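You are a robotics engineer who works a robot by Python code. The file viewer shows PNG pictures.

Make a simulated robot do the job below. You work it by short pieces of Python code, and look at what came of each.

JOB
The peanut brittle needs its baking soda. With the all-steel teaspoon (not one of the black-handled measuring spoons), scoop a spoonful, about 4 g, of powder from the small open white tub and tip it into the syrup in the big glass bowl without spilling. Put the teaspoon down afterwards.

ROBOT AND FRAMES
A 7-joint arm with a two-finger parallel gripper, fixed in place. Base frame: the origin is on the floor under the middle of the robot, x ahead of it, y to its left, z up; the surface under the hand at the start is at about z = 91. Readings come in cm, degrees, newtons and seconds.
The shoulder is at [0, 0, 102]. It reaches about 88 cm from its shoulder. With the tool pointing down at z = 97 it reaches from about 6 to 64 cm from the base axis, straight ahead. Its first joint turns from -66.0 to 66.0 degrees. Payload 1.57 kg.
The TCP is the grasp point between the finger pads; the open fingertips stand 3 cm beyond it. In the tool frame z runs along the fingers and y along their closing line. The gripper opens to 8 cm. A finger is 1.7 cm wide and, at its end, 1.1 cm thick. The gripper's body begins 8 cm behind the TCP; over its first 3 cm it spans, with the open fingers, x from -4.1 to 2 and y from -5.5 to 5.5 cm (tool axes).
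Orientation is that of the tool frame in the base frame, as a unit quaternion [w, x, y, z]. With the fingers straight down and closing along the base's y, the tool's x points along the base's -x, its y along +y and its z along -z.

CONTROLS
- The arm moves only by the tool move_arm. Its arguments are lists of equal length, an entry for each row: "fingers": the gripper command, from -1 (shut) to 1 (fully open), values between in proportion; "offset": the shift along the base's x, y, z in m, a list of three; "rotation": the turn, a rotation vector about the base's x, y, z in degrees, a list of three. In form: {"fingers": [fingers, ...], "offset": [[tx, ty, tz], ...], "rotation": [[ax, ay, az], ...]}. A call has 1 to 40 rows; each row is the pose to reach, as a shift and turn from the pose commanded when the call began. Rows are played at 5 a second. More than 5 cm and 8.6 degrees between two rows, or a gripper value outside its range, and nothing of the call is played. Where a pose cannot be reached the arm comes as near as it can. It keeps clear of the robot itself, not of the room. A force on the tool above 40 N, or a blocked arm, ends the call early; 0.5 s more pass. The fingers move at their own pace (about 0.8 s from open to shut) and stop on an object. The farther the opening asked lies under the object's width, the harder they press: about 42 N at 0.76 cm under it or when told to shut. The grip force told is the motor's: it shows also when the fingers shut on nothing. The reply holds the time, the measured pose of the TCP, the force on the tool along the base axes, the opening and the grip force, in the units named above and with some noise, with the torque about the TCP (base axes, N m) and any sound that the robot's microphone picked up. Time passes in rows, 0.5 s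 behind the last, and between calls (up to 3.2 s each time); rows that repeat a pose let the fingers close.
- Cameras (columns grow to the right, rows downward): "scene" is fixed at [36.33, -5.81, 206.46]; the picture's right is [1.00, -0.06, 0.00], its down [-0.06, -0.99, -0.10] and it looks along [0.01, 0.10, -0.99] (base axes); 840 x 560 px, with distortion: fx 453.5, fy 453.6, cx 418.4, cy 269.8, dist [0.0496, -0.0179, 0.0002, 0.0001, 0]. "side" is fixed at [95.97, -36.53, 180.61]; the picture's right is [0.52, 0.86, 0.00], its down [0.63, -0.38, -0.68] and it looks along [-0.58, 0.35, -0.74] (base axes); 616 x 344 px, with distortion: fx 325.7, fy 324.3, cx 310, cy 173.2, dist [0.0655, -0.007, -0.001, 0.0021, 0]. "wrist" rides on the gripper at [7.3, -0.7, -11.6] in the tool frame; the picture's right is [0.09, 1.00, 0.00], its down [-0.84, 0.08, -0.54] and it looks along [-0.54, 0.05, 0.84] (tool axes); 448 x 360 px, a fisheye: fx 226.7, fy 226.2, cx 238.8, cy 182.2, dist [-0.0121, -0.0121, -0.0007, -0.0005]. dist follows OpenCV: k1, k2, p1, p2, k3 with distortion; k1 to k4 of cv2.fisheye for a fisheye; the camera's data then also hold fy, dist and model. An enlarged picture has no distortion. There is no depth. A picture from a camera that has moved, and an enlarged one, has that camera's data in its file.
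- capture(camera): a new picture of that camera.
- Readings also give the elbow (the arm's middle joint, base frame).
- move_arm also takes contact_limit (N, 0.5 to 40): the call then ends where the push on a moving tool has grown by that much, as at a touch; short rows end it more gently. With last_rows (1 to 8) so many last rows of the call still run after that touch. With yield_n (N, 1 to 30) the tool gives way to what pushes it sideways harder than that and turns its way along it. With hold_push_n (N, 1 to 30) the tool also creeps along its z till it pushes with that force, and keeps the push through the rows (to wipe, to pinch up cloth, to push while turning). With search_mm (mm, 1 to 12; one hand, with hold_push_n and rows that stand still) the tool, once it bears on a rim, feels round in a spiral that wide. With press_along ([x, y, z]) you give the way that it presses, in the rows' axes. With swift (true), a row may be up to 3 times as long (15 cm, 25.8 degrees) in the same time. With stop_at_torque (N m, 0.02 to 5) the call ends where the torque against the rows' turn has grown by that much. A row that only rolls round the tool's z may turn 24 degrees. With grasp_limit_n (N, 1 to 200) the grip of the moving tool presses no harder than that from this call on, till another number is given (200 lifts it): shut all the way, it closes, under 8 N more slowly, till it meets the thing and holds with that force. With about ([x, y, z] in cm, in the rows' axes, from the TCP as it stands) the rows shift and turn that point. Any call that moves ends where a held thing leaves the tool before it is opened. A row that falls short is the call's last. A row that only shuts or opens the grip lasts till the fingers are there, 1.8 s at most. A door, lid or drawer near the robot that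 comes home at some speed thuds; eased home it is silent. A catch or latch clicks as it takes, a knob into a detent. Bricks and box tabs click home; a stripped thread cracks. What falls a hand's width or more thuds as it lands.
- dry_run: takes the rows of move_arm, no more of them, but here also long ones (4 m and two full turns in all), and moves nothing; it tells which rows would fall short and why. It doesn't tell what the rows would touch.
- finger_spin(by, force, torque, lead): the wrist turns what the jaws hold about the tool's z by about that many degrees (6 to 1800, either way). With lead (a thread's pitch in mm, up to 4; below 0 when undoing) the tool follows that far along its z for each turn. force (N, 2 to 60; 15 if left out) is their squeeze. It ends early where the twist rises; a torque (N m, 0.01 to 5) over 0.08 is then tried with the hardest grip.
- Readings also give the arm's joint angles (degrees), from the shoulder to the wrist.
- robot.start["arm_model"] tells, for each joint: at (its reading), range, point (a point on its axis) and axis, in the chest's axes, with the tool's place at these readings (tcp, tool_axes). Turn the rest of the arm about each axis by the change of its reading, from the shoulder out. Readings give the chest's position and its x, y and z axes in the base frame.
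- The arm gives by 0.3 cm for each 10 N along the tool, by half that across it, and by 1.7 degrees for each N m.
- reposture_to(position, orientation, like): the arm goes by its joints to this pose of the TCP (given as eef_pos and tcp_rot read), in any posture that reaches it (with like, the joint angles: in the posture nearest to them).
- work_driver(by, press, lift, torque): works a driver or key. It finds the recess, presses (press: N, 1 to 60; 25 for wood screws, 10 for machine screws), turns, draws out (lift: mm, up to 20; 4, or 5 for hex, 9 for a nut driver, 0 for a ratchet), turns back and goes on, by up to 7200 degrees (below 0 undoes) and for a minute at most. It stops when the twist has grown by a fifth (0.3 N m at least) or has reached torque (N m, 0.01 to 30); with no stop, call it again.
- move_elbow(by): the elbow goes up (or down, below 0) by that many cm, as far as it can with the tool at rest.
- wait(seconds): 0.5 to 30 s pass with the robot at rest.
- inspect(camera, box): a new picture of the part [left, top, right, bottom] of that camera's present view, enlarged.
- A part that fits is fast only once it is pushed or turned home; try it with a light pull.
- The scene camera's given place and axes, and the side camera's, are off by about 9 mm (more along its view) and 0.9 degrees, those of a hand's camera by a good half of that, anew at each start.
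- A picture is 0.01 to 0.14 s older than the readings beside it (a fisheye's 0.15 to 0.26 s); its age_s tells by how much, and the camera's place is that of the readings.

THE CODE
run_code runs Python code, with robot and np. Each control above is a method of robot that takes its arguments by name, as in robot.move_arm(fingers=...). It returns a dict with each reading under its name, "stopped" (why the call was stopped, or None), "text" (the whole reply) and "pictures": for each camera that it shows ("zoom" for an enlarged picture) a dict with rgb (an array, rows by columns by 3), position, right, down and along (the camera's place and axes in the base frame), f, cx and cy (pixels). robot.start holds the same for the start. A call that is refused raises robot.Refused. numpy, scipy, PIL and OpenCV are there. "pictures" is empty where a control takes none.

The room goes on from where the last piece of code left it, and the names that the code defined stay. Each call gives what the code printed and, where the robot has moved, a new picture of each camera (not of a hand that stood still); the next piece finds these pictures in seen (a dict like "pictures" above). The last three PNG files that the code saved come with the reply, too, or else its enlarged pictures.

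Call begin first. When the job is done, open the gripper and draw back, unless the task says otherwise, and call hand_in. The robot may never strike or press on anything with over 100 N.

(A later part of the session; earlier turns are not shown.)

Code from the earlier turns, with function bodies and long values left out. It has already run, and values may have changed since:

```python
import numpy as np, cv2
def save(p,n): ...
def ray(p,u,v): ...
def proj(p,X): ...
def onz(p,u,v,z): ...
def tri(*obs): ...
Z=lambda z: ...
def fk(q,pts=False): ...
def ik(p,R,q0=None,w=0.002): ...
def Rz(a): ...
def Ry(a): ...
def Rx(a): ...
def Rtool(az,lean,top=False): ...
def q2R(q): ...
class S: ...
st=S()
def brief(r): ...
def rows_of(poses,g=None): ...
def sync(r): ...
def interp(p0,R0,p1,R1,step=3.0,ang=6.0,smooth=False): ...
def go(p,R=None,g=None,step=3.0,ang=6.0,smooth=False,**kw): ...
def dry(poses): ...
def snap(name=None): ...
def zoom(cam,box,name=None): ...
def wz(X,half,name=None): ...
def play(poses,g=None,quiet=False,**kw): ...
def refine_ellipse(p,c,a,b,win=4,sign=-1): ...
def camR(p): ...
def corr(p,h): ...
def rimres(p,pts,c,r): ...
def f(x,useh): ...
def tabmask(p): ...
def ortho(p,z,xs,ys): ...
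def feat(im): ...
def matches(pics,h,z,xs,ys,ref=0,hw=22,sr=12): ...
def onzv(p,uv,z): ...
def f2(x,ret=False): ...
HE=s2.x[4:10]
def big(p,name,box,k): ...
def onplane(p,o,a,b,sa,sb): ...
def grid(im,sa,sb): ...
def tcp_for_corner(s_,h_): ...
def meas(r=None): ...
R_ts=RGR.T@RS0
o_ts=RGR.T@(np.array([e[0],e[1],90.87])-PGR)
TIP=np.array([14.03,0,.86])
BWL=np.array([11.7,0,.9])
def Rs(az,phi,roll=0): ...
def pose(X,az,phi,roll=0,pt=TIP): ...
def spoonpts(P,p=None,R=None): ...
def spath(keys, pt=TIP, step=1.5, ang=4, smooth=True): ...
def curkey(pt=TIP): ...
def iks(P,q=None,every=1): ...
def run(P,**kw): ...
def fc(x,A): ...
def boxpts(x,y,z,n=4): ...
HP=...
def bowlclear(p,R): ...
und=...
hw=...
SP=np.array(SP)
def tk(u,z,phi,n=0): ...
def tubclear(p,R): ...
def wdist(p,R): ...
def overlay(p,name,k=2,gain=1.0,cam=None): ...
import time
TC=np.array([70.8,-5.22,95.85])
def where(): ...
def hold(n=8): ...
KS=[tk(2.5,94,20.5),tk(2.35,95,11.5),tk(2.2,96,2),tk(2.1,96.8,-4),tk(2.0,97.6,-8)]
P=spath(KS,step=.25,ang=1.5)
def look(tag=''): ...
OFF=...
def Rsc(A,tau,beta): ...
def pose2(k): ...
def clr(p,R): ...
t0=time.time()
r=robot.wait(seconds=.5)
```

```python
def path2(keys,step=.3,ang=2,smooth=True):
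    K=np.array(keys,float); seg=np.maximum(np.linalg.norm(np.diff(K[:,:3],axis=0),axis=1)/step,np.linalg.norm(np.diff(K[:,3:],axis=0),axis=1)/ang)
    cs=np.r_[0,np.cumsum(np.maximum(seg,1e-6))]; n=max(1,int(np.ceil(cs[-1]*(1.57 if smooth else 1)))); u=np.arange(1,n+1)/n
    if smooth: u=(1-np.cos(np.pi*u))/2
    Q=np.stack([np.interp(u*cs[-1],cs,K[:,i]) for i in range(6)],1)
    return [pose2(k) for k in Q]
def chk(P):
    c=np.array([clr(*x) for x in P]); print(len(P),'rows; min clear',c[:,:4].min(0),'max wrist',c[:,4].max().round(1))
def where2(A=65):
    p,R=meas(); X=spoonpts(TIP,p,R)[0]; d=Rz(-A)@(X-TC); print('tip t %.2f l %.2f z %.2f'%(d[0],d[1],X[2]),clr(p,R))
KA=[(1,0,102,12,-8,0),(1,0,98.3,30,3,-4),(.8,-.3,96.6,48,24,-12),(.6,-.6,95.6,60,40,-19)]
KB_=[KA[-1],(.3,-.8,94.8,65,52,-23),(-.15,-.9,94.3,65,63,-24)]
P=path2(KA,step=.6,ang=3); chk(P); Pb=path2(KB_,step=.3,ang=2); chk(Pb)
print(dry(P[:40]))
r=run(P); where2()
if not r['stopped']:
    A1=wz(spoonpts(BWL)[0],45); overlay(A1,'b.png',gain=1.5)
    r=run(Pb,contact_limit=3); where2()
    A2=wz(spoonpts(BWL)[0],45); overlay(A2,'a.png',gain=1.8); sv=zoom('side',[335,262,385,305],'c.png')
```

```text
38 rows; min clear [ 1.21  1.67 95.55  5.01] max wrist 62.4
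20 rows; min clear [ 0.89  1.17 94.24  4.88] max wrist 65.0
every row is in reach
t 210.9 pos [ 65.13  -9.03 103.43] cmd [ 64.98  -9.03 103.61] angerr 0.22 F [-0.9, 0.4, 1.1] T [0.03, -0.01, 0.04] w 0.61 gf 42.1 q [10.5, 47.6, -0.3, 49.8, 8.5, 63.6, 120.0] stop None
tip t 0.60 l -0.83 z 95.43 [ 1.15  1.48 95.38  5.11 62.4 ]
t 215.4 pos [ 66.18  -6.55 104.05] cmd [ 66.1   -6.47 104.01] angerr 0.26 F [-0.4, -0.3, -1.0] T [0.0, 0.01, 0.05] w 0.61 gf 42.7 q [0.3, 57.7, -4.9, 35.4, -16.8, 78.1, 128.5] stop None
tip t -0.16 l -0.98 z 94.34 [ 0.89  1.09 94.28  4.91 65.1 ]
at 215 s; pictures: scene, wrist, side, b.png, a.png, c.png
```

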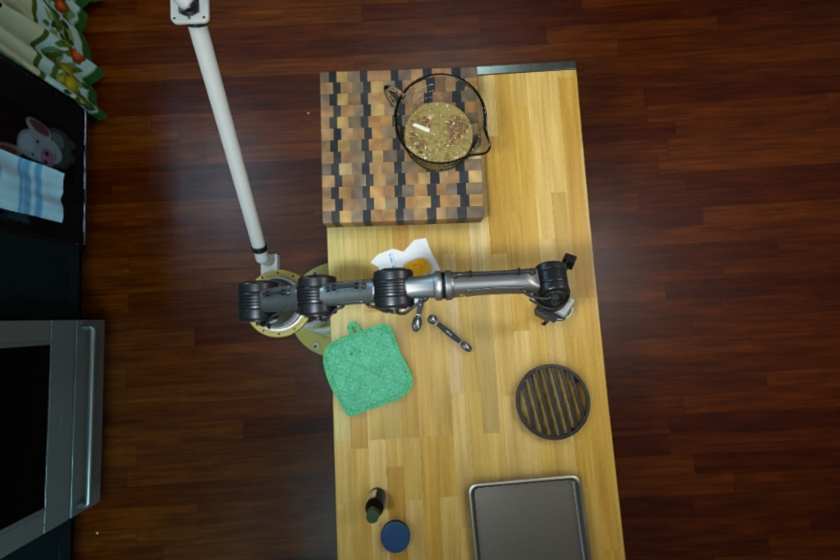

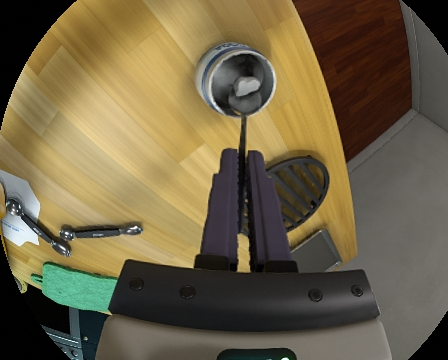

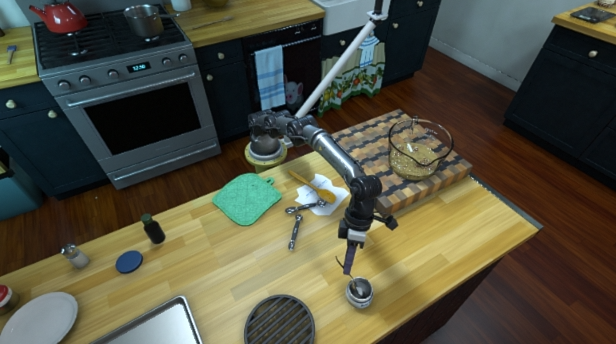

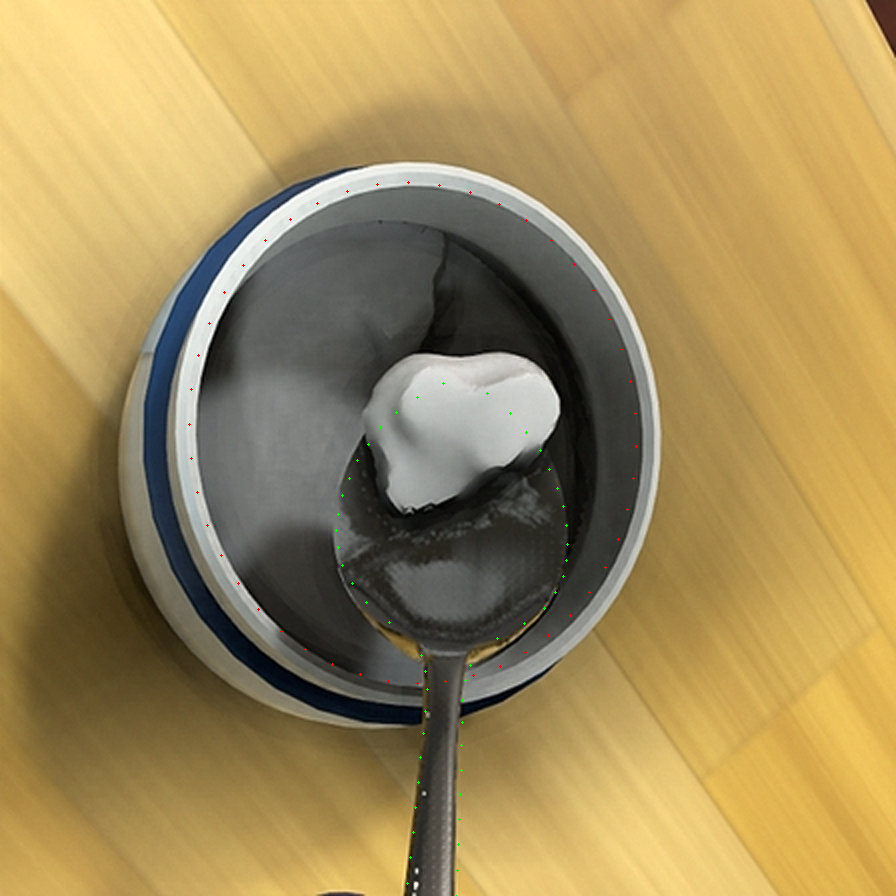

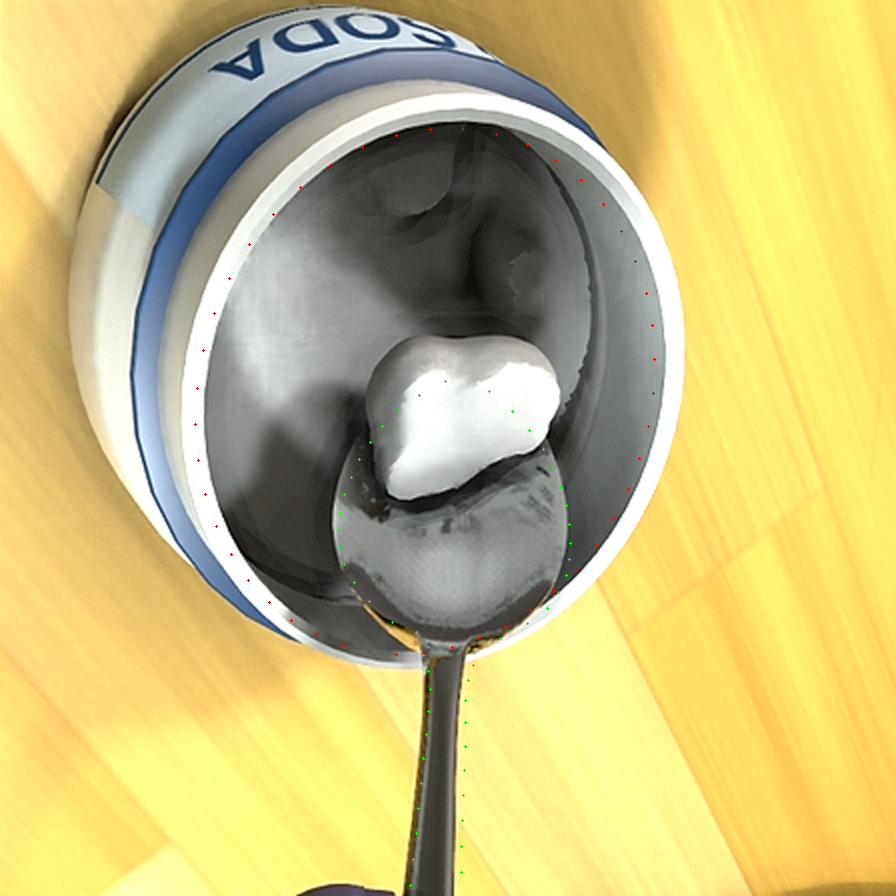

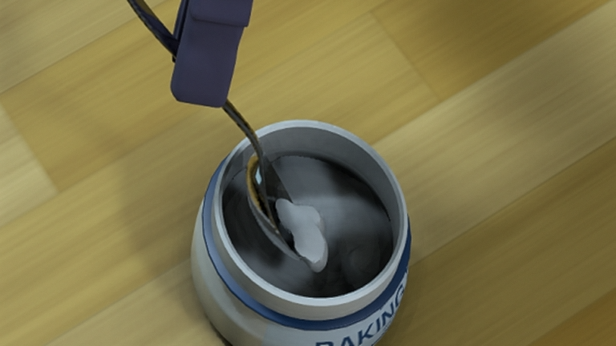

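```python
K1=[(-.15,-.9,94.3,65,63,-24),(-.2,-.85,92.8,65,63,-24),(-.1,-.85,91.75,65,63,-24)]
P=path2(K1,step=.2,ang=2); chk(P)
r=run(P,contact_limit=3); r=play([(st.p,st.R)]*6,quiet=True); print(r['mean force']); where2()
A3=wz(spoonpts(BWL)[0],45); overlay(A3,'a.png',gain=1.8); sv=zoom('side',[335,262,385,305],'b.png')
```

```text
21 rows; min clear [ 0.46  1.17 91.69  2.48] max wrist 65.0
t 219.8 pos [ 66.28  -6.63 101.44] cmd [ 66.08  -6.41 101.46] angerr 0.39 F [0.6, -1.0, 1.0] T [0.02, -0.04, -0.01] w 0.61 gf 42.1 q [0.2, 55.8, -2.2, 40.2, -17.2, 72.8, 130.3] stop None
[-0.1, 0.07, 0.16]
tip t -0.18 l -1.13 z 91.75 [ 0.52  1.2  91.69  2.39 64.28]
at 223 s; pictures: scene, wrist, side, a.png, b.png
```

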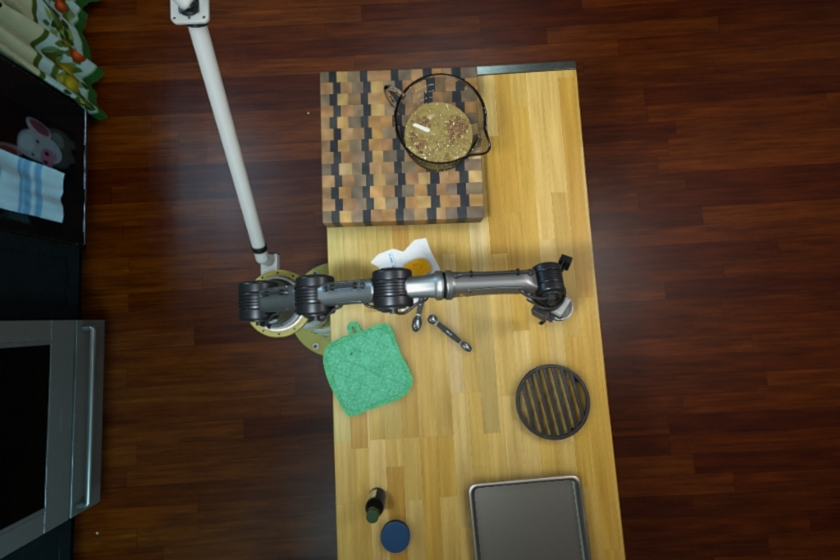

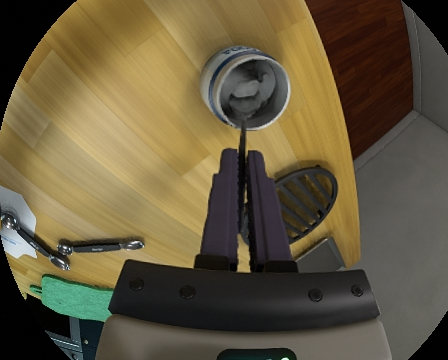

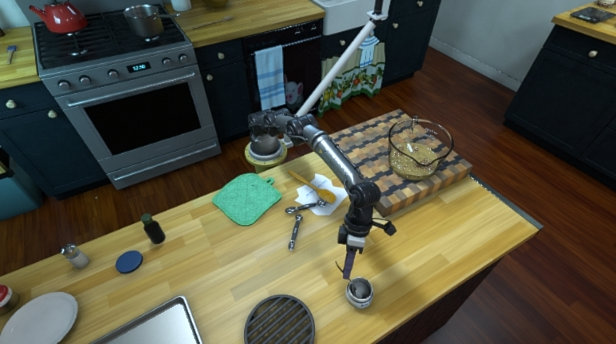

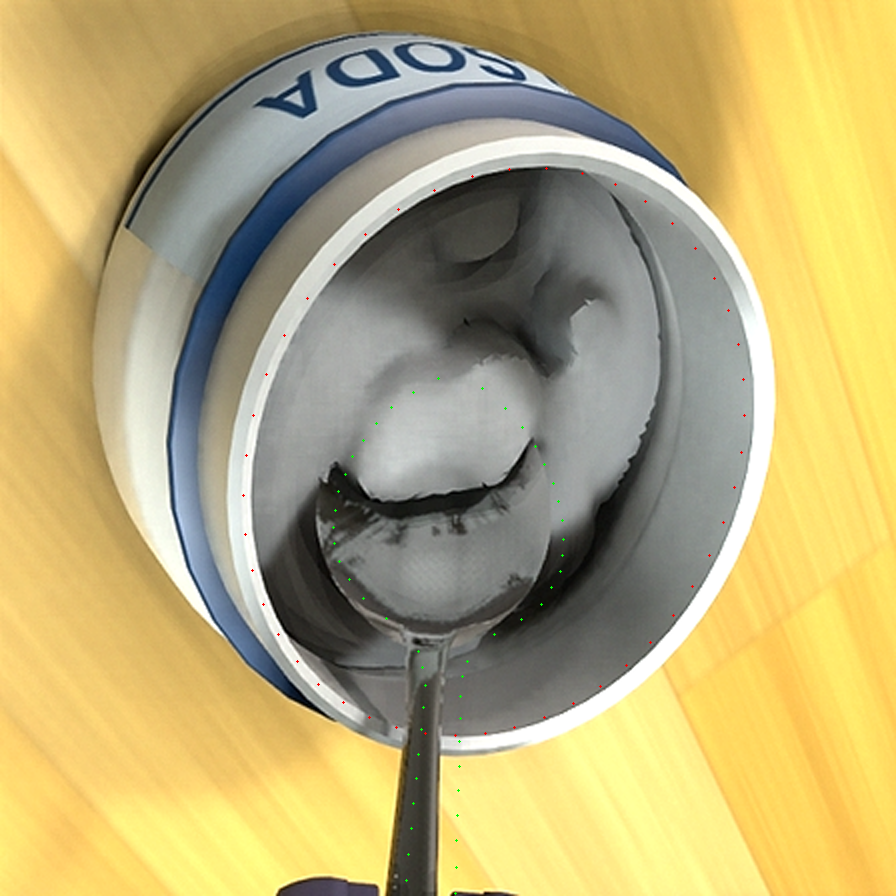

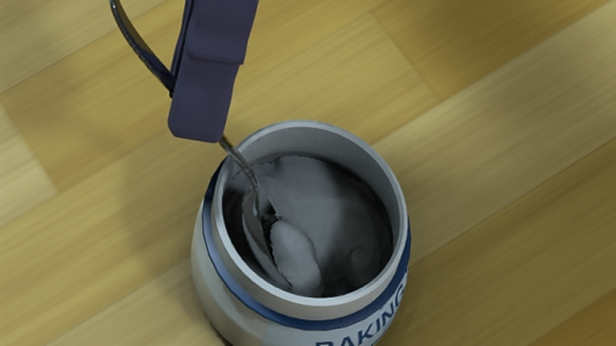

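```python
K2=[(-.1,-.85,91.75,65,63,-24),(0.6,-.7,91.7,65,58,-22),(1.4,-.55,91.7,65,51,-19),(2.1,-.45,91.7,65,45,-16),(2.55,-.35,91.78,65,41,-14)]
P=path2(K2,step=.2,ang=1.4); chk(P)
r=run(P,contact_limit=3); r=play([(st.p,st.R)]*6,quiet=True); print(r['mean force']); where2()
A4=wz(spoonpts(BWL)[0],45); overlay(A4,'a.png',gain=1.8); sv=zoom('side',[335,262,385,305],'b.png')
```

```text
28 rows; min clear [ 0.3   0.49 91.65  1.51] max wrist 64.5
t 232.1 pos [ 66.91  -8.13 100.06] cmd [ 66.73  -8.11 100.1 ] angerr 0.13 F [-0.3, -0.7, 0.9] T [-0.02, 0.0, 0.02] w 0.61 gf 42.3 q [10.2, 57.7, -2.3, 38.1, 10.7, 71.9, 112.0] stop None
[-0.14, -0.3, 0.16]
tip t 2.61 l -0.50 z 91.74 [ 0.34  0.4  91.69  1.42 64.66]
at 235 s; pictures: scene, wrist, side, a.png, b.png
```

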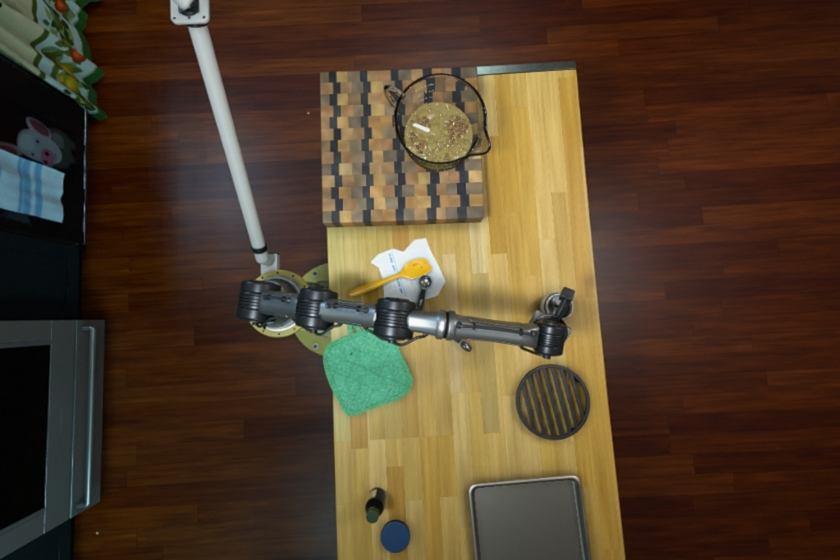

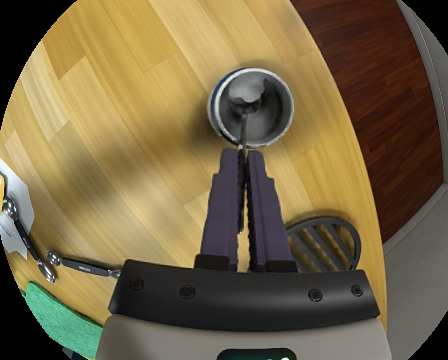

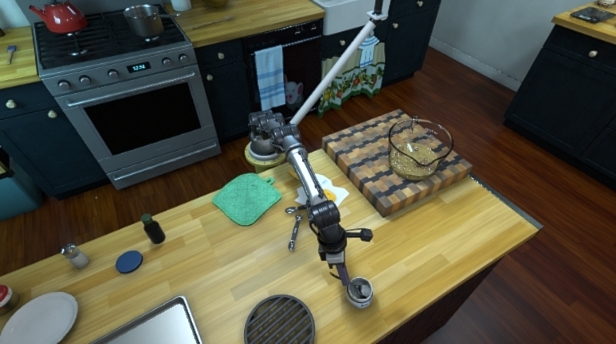

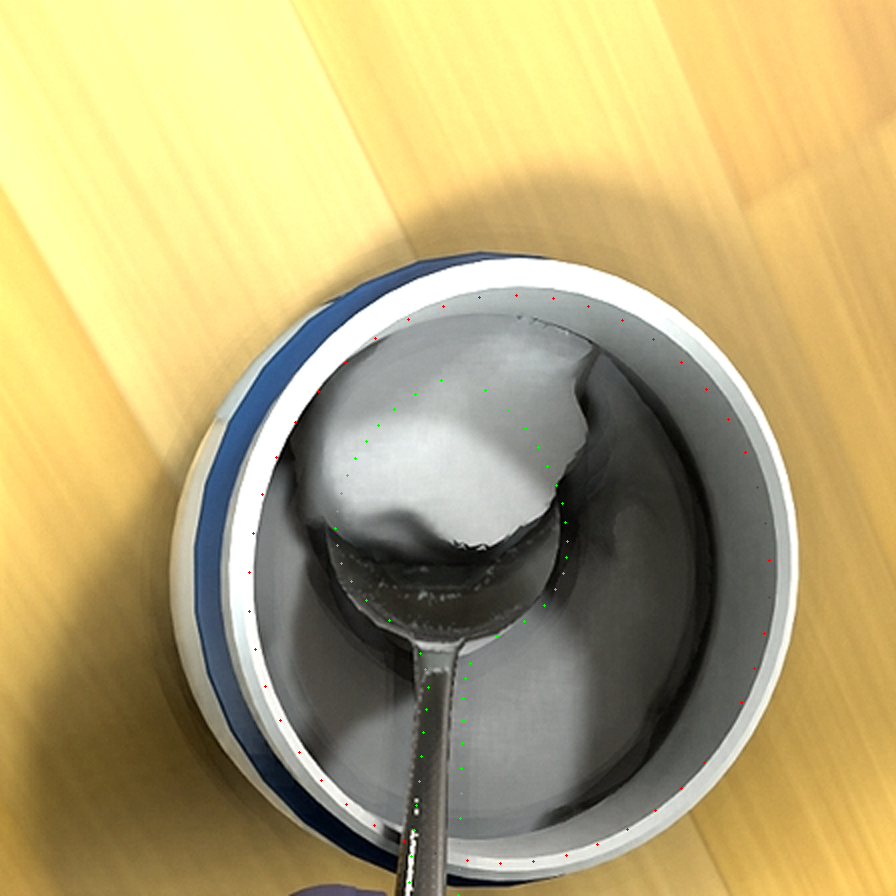

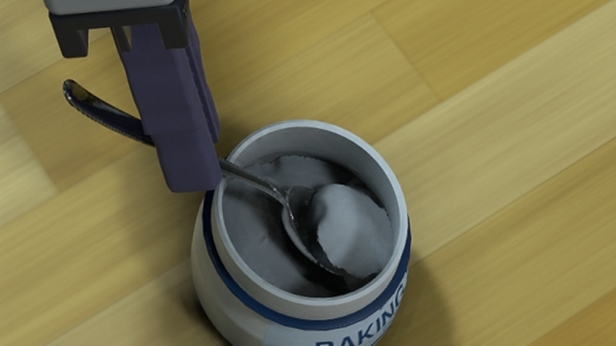

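```python
K3=[K2[-1],(2.5,-.35,92.5,65,35.5,-14),(2.35,-.35,93.2,65,30.5,-14),(2.25,-.35,94,62,23.5,-14)]
P=path2(K3,step=.22,ang=1.4); chk(P)
r=run(P,contact_limit=3); where2(62)
A5=wz(spoonpts(BWL)[0],45); overlay(A5,'a.png',gain=1.3); sv=zoom('side',[335,262,385,305],'b.png')
```

```text
21 rows; min clear [ 0.3   0.5  91.75  1.51] max wrist 64.5
t 243.5 pos [ 65.5  -10.14  99.69] cmd [ 65.42 -10.08  99.86] angerr 0.31 F [0.0, 0.5, -1.1] T [0.0, 0.04, 0.0] w 0.61 gf 42.0 q [17.7, 48.9, 4.5, 51.5, 32.2, 60.7, 98.6] stop None
tip t 2.23 l -0.41 z 93.80 [ 0.35  0.67 93.67  2.25 61.42]
at 244 s; pictures: scene, wrist, side, a.png, b.png
```

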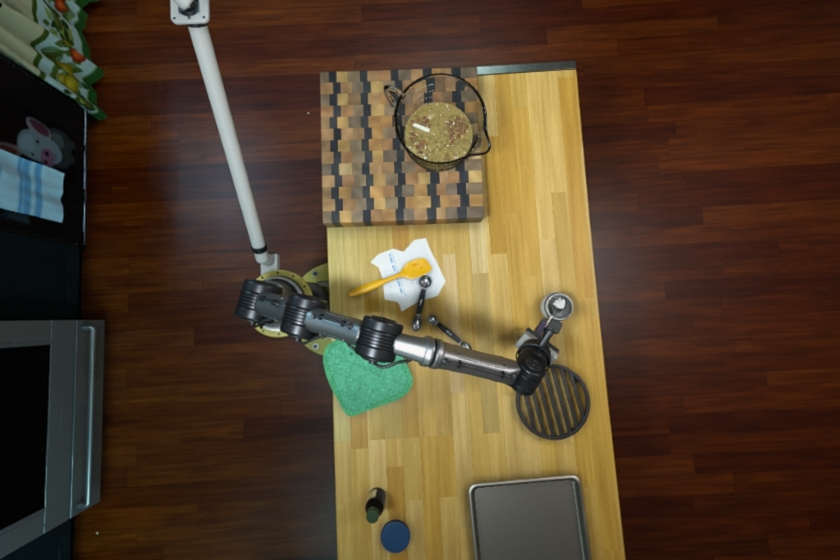

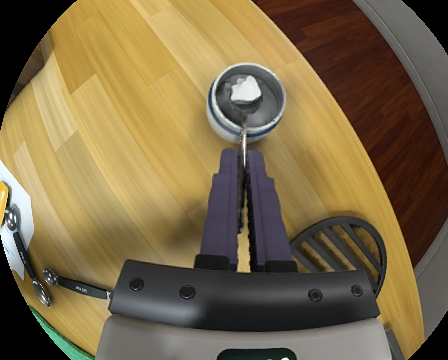

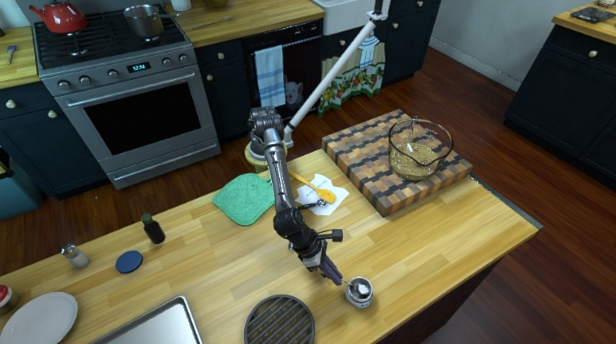

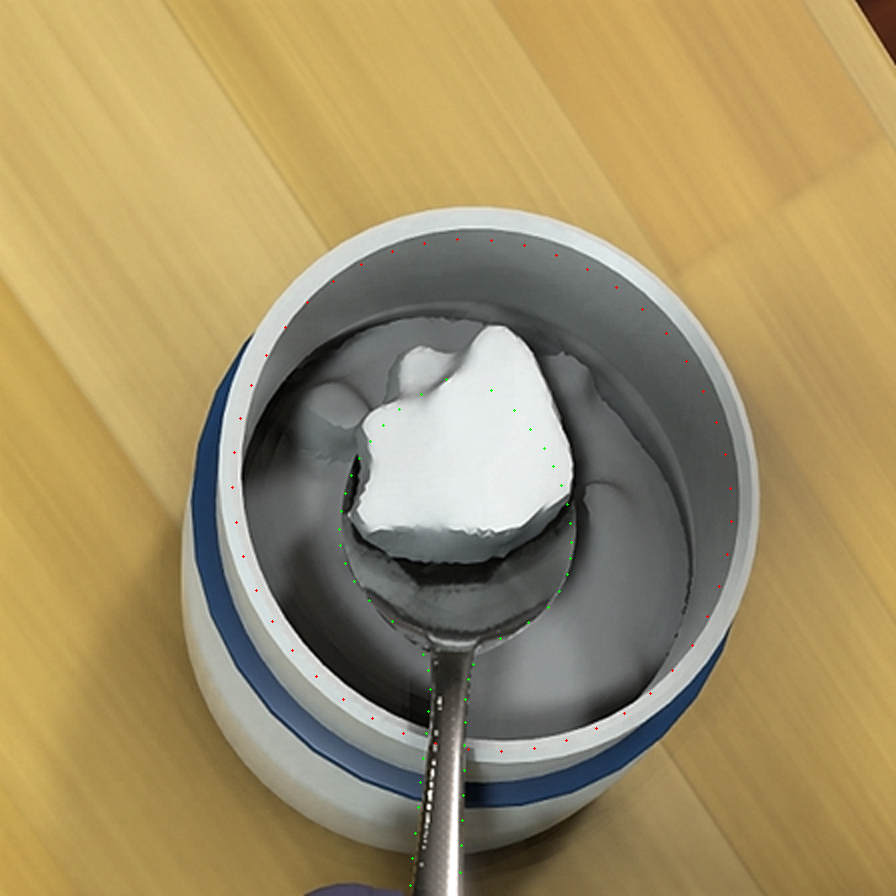

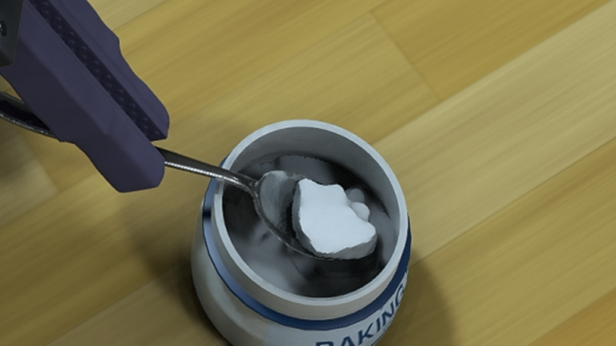

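```python
K4=[K3[-1],(2.15,-.35,95,58,13.5,-14),(2.0,-.35,96,54,4,-14),(1.85,-.35,97,50,-3,-14),(1.6,-.35,98,48,-7,-14)]
P=path2(K4,step=.25,ang=1.6); chk(P)
r=run(P); where2(48)
L3=look()
```

```text
36 rows; min clear [ 0.52  0.6  93.87  2.41] max wrist 61.3
t 251.0 pos [ 62.84 -10.45  98.32] cmd [ 62.81 -10.4   98.45] angerr 0.33 F [-0.5, 0.7, -0.1] T [-0.02, 0.02, -0.05] w 0.61 gf 42.1 q [24.9, 34.2, 23.3, 71.7, 83.9, 50.7, 62.4] stop None
tip t 1.59 l -0.35 z 97.86 [ 1.26  2.31 96.12  3.49 52.15]
at 251 s; pictures: scene, wrist, side, a.png, b.png, c.png
```

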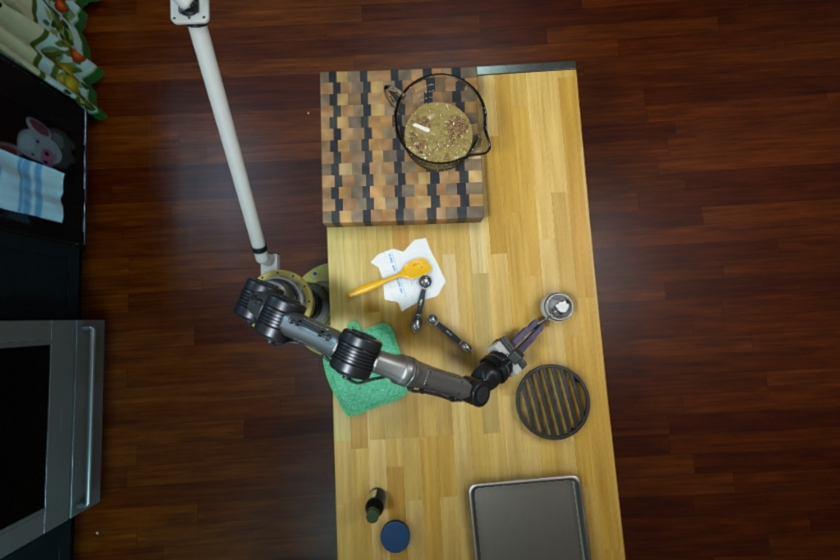

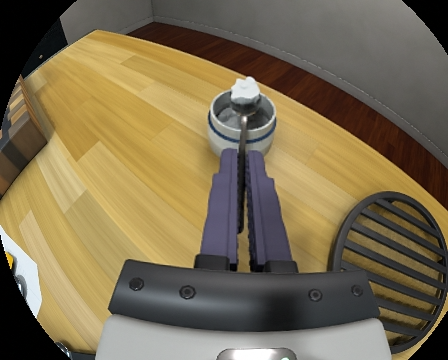

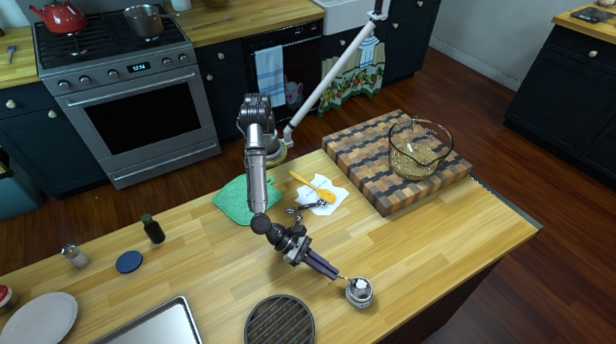

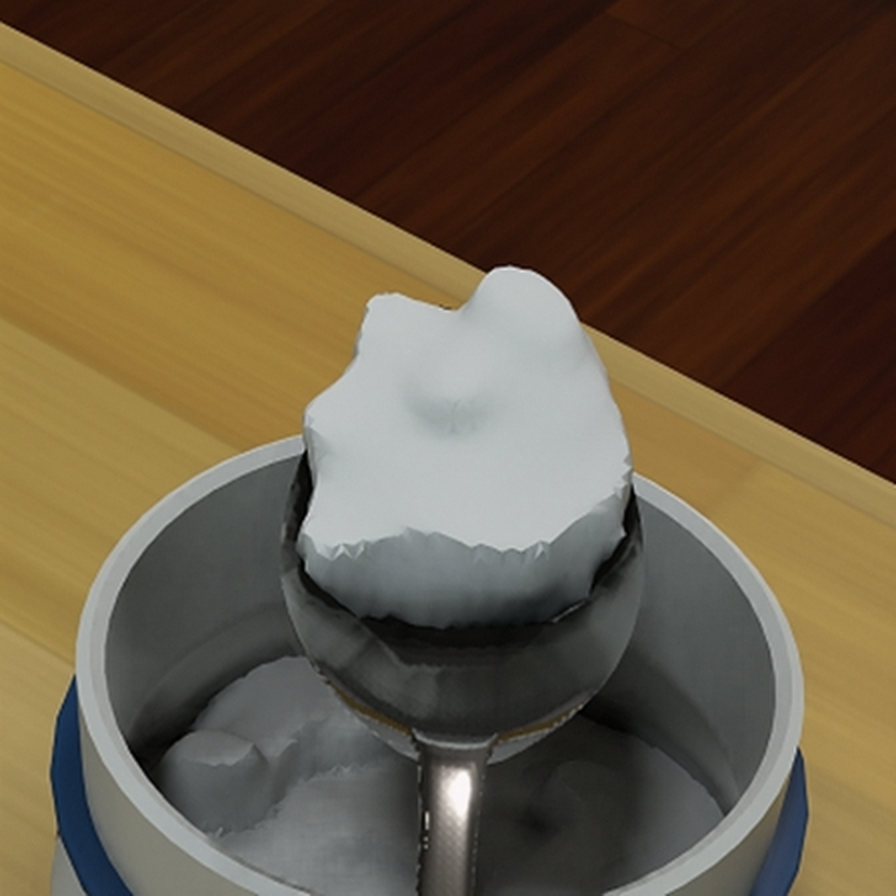

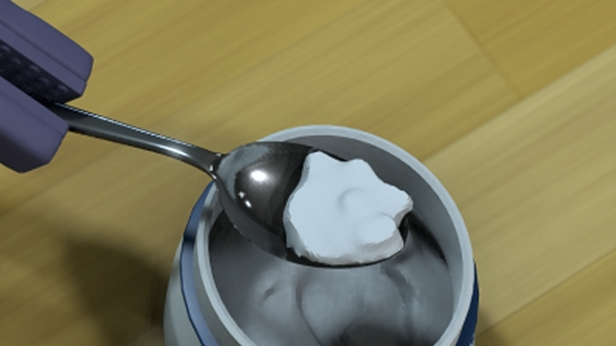

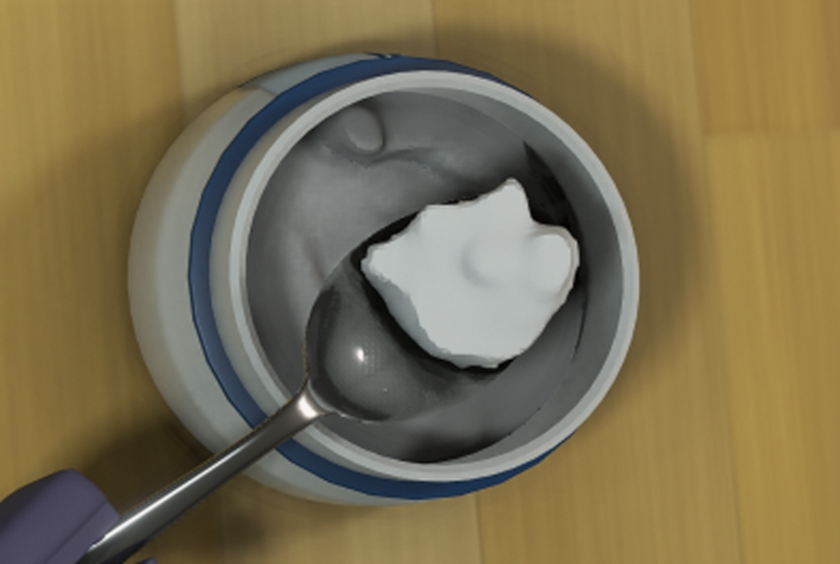

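```python
lw=corr(L3[0],HE); lsd=dict(L3[1]); lsc=dict(L3[2])
pm,Rm=meas()
# shift the fixed cameras so that the spoon's neck agrees with the model
neck=spoonpts([9.4,0,1.2])[0]
for c,uv in ((lsd,(214,164)),(lsc,(312,401))):
    d=np.array(uv)-proj(c,neck)[0]; c['cx']+=d[0]; c['cy']+=d[1]; print(d)
d=np.array([454/2,745/2])-proj(lw,neck)[0]; print(d); lw['cx']+=d[0]; lw['cy']+=d[1]
def tos(X): return R_ts.T@(Rm.T@(X-pm)-o_ts)
for nm,a,b,c in (('rear-left',(300/2,538/2),(311,152),(362,264)),('left',(305/2,412/2),(360,160),(425,207)),('tip-left',(378/2,295/2),(411,201),(513,180)),('right',(632/2,470/2),(305,255),(500,364)),('bump',(452/2,385/2),(354,200),(490,255))):
    X,er=tri((lw,*a),(lsd,*b),(lsc,*c)); print(nm,tos(X),er)
im=lsc['rgb'].astype(float); g=im.mean(2); m=(g>150).astype(np.uint8); m[:170]=0; m[380:]=0; m[:,:350]=0; m[:,590:]=0
n,lab=cv2.connectedComponents(m); m=(lab==lab[290,470])
ztop=spoonpts([12.5,0,1.15])[0][2]
vv,uu=np.nonzero(m); X=onzv(lsc,np.c_[uu,vv].astype(float),ztop); Sx=np.array([tos(x) for x in X[::7]])
a=np.linalg.norm(np.cross(onzv(lsc,np.array([[471.,290]]),ztop)[0]-onzv(lsc,np.array([[470.,290]]),ztop)[0],onzv(lsc,np.array([[470.,291]]),ztop)[0]-onzv(lsc,np.array([[470.,290]]),ztop)[0]))
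print('area',m.sum()*a,Sx.min(0),Sx.max(0))
b=np.interp(Sx[:,0],*und.T)+.12; w=np.interp(Sx[:,0],*hw.T); k=np.clip(abs(Sx[:,1])/w,0,1); floor=np.minimum(b+(0.88-b)*k**2,.88)
for top in (1.0,1.15,1.3,1.45): print(top,(top-floor).mean()*m.sum()*a)
```

```text
[-18.28  55.65]
[-13.29  41.48]
[ 1.37 -6.26]
rear-left [11.33  1.2   1.06] [0.08, 0.05, 0.05]
left [12.52  1.3   1.22] [0.02, 0.04, 0.04]
tip-left [13.86  0.79  1.18] [0.02, 0.02, 0.01]
right [12.03 -1.3   1.32] [0.08, 0.08, 0.09]
bump [12.75  0.18  1.45] [0.04, 0.06, 0.09]
area 5.280138903771339 [11.32 -1.31  0.96] [14.01  1.24  1.3 ]
1.0 2.643269928182693
1.15 3.4352907637483923
1.3 4.227311599314095
1.45 5.019332434879795
at 251 s; pictures: none, as the robot has not moved
```

```python
PW,RW=st.p.copy(),st.R.copy()
def weigh(store,secs):
    t0=time.time()
    while time.time()-t0<secs:
        r=robot.wait(seconds=.5); store.append(np.r_[r['time'],r['mean force'],r['ft_force'],r['ft_torque'],r['eef_pos']])
    st.last=r
    A=np.array(store); n=len(A)
    with np.printoptions(precision=4):
        print('n',n,'t',A[-1,0]); print('mean',A[:,1:10].mean(0)); print('sd  ',A[:,1:10].std(0)); print('se  ',A[:,1:10].std(0)/np.sqrt(n))
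        print('lag1',np.array([np.corrcoef(A[1:,i],A[:-1,i])[0,1] for i in range(1,10)]))
WL=[]; weigh(WL,200)
```

```text
n 198 t 352.0
mean [ 0.0169 -0.0068 -0.2807  0.0081  0.0404 -0.299  -0.0093  0.0095  0.0012]
sd   [0.2173 0.2291 0.2252 0.5129 0.4969 0.476  0.0205 0.0187 0.0201]
se   [0.0154 0.0163 0.016  0.0365 0.0353 0.0338 0.0015 0.0013 0.0014]
lag1 [-0.1339 -0.0436  0.0304  0.0092 -0.0009  0.0201 -0.0012  0.0152  0.0037]
at 352 s; pictures: scene, wrist, side
```

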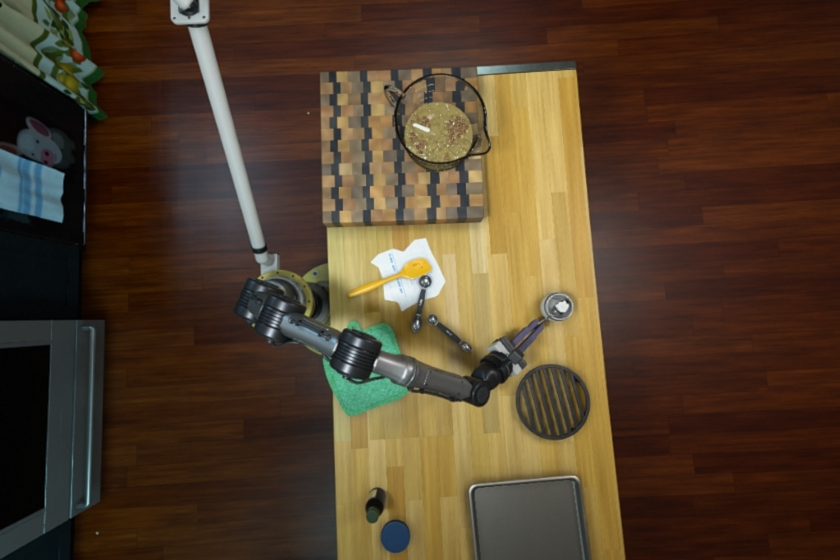

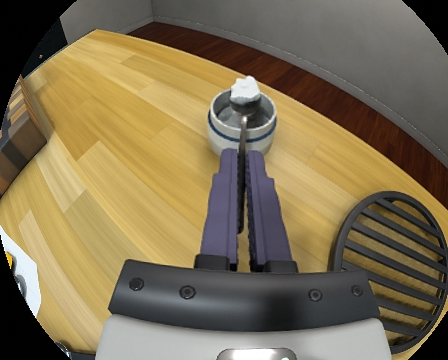

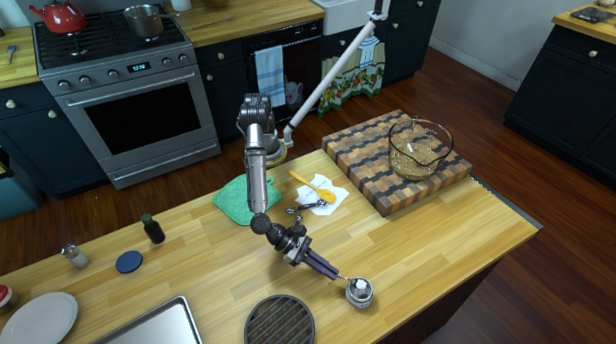

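```python
weigh(WL,280)
```

```text
n 501 t 506.5
mean [ 0.0006 -0.0053 -0.267   0.02    0.0128 -0.3399 -0.0107  0.0098  0.    ]
sd   [0.2184 0.2188 0.2301 0.5075 0.5167 0.4927 0.0218 0.0193 0.0199]
se   [0.0098 0.0098 0.0103 0.0227 0.0231 0.022  0.001  0.0009 0.0009]
lag1 [-0.1137 -0.0213 -0.0402 -0.0045  0.0351  0.0074 -0.0447  0.0771  0.0106]
at 507 s; pictures: scene, wrist, side
```

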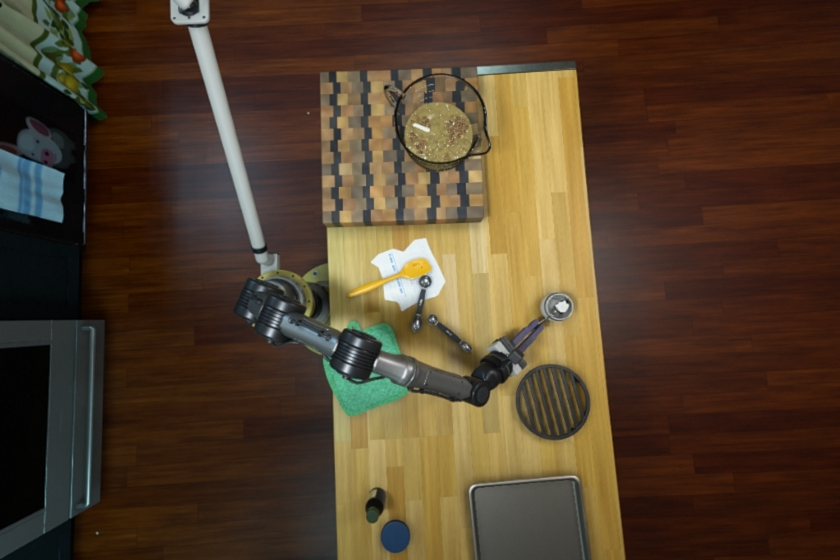

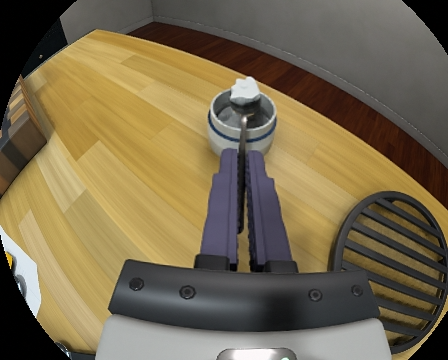

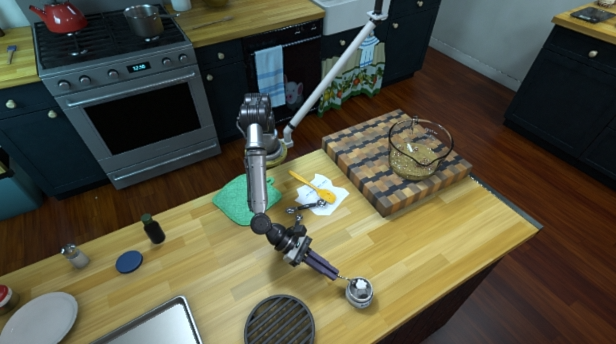

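```python
weigh(WL,280)
```

```text
n 869 t 694.2
mean [ 0.0001 -0.0018 -0.2686  0.0099 -0.0066 -0.3394 -0.0103  0.0102 -0.0006]
sd   [0.2159 0.2234 0.2258 0.5058 0.5042 0.4825 0.0209 0.0199 0.0198]
se   [0.0073 0.0076 0.0077 0.0172 0.0171 0.0164 0.0007 0.0007 0.0007]
lag1 [-0.0962 -0.0064 -0.0212  0.009  -0.0052 -0.0021 -0.0039  0.0089  0.0307]
at 694 s; pictures: scene, wrist, side
```

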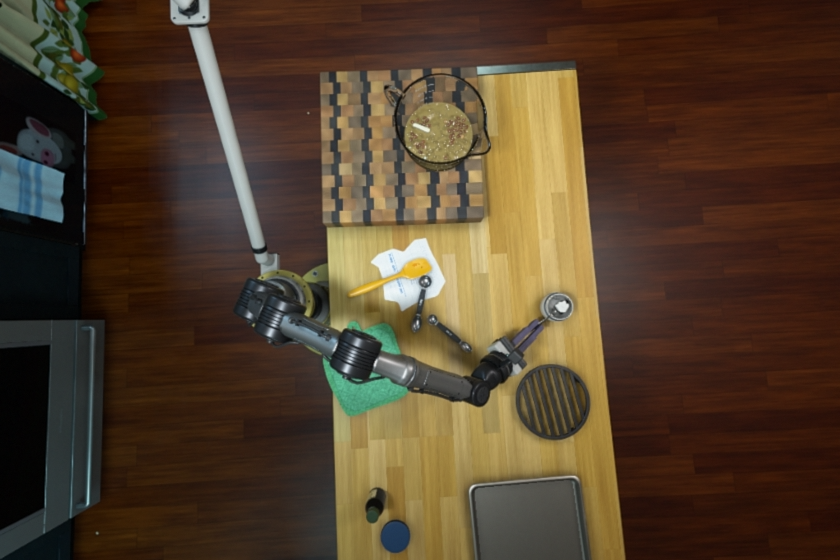

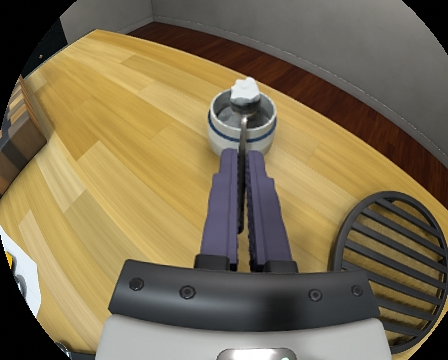

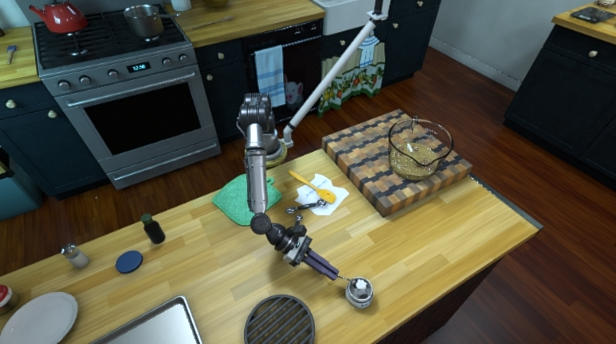

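```python
weigh(WL,280)
```

```text
n 1191 t 858.4
mean [ 0.0021 -0.0014 -0.2661  0.0043 -0.0073 -0.3294 -0.0104  0.0098 -0.0004]
sd   [0.2176 0.2214 0.2293 0.5027 0.4926 0.4823 0.0207 0.0201 0.02  ]
se   [0.0063 0.0064 0.0066 0.0146 0.0143 0.014  0.0006 0.0006 0.0006]
lag1 [-0.0817 -0.0239 -0.0223 -0.0258 -0.0155  0.0144 -0.0097  0.0022  0.022 ]
at 858 s; pictures: scene, wrist, side
```

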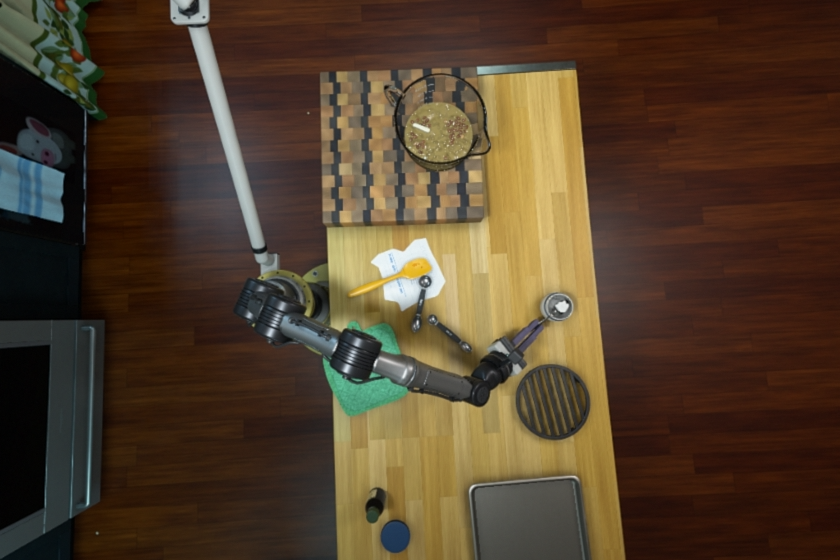

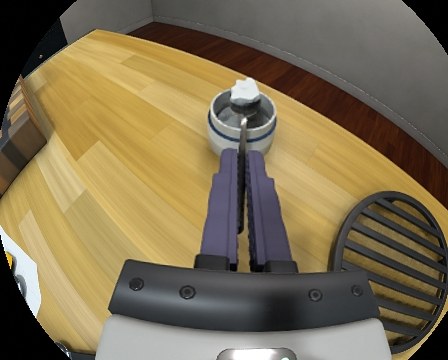

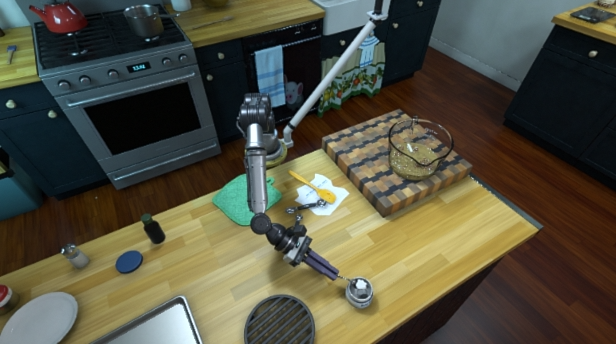

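```python
weigh(WL,260); L4=look()
```

```text
n 1483 t 1007.3
mean [ 0.0021  0.0024 -0.2692  0.0062 -0.0033 -0.3293 -0.0104  0.0097 -0.0005]
sd   [0.2193 0.2209 0.2301 0.5026 0.5011 0.4867 0.0208 0.0202 0.0203]
se   [0.0057 0.0057 0.006  0.013  0.013  0.0126 0.0005 0.0005 0.0005]
lag1 [-0.038  -0.0059 -0.0154 -0.0206 -0.0122  0.0215 -0.0057 -0.0069  0.0077]
at 1007 s; pictures: scene, wrist, side, a.png, b.png, c.png
```

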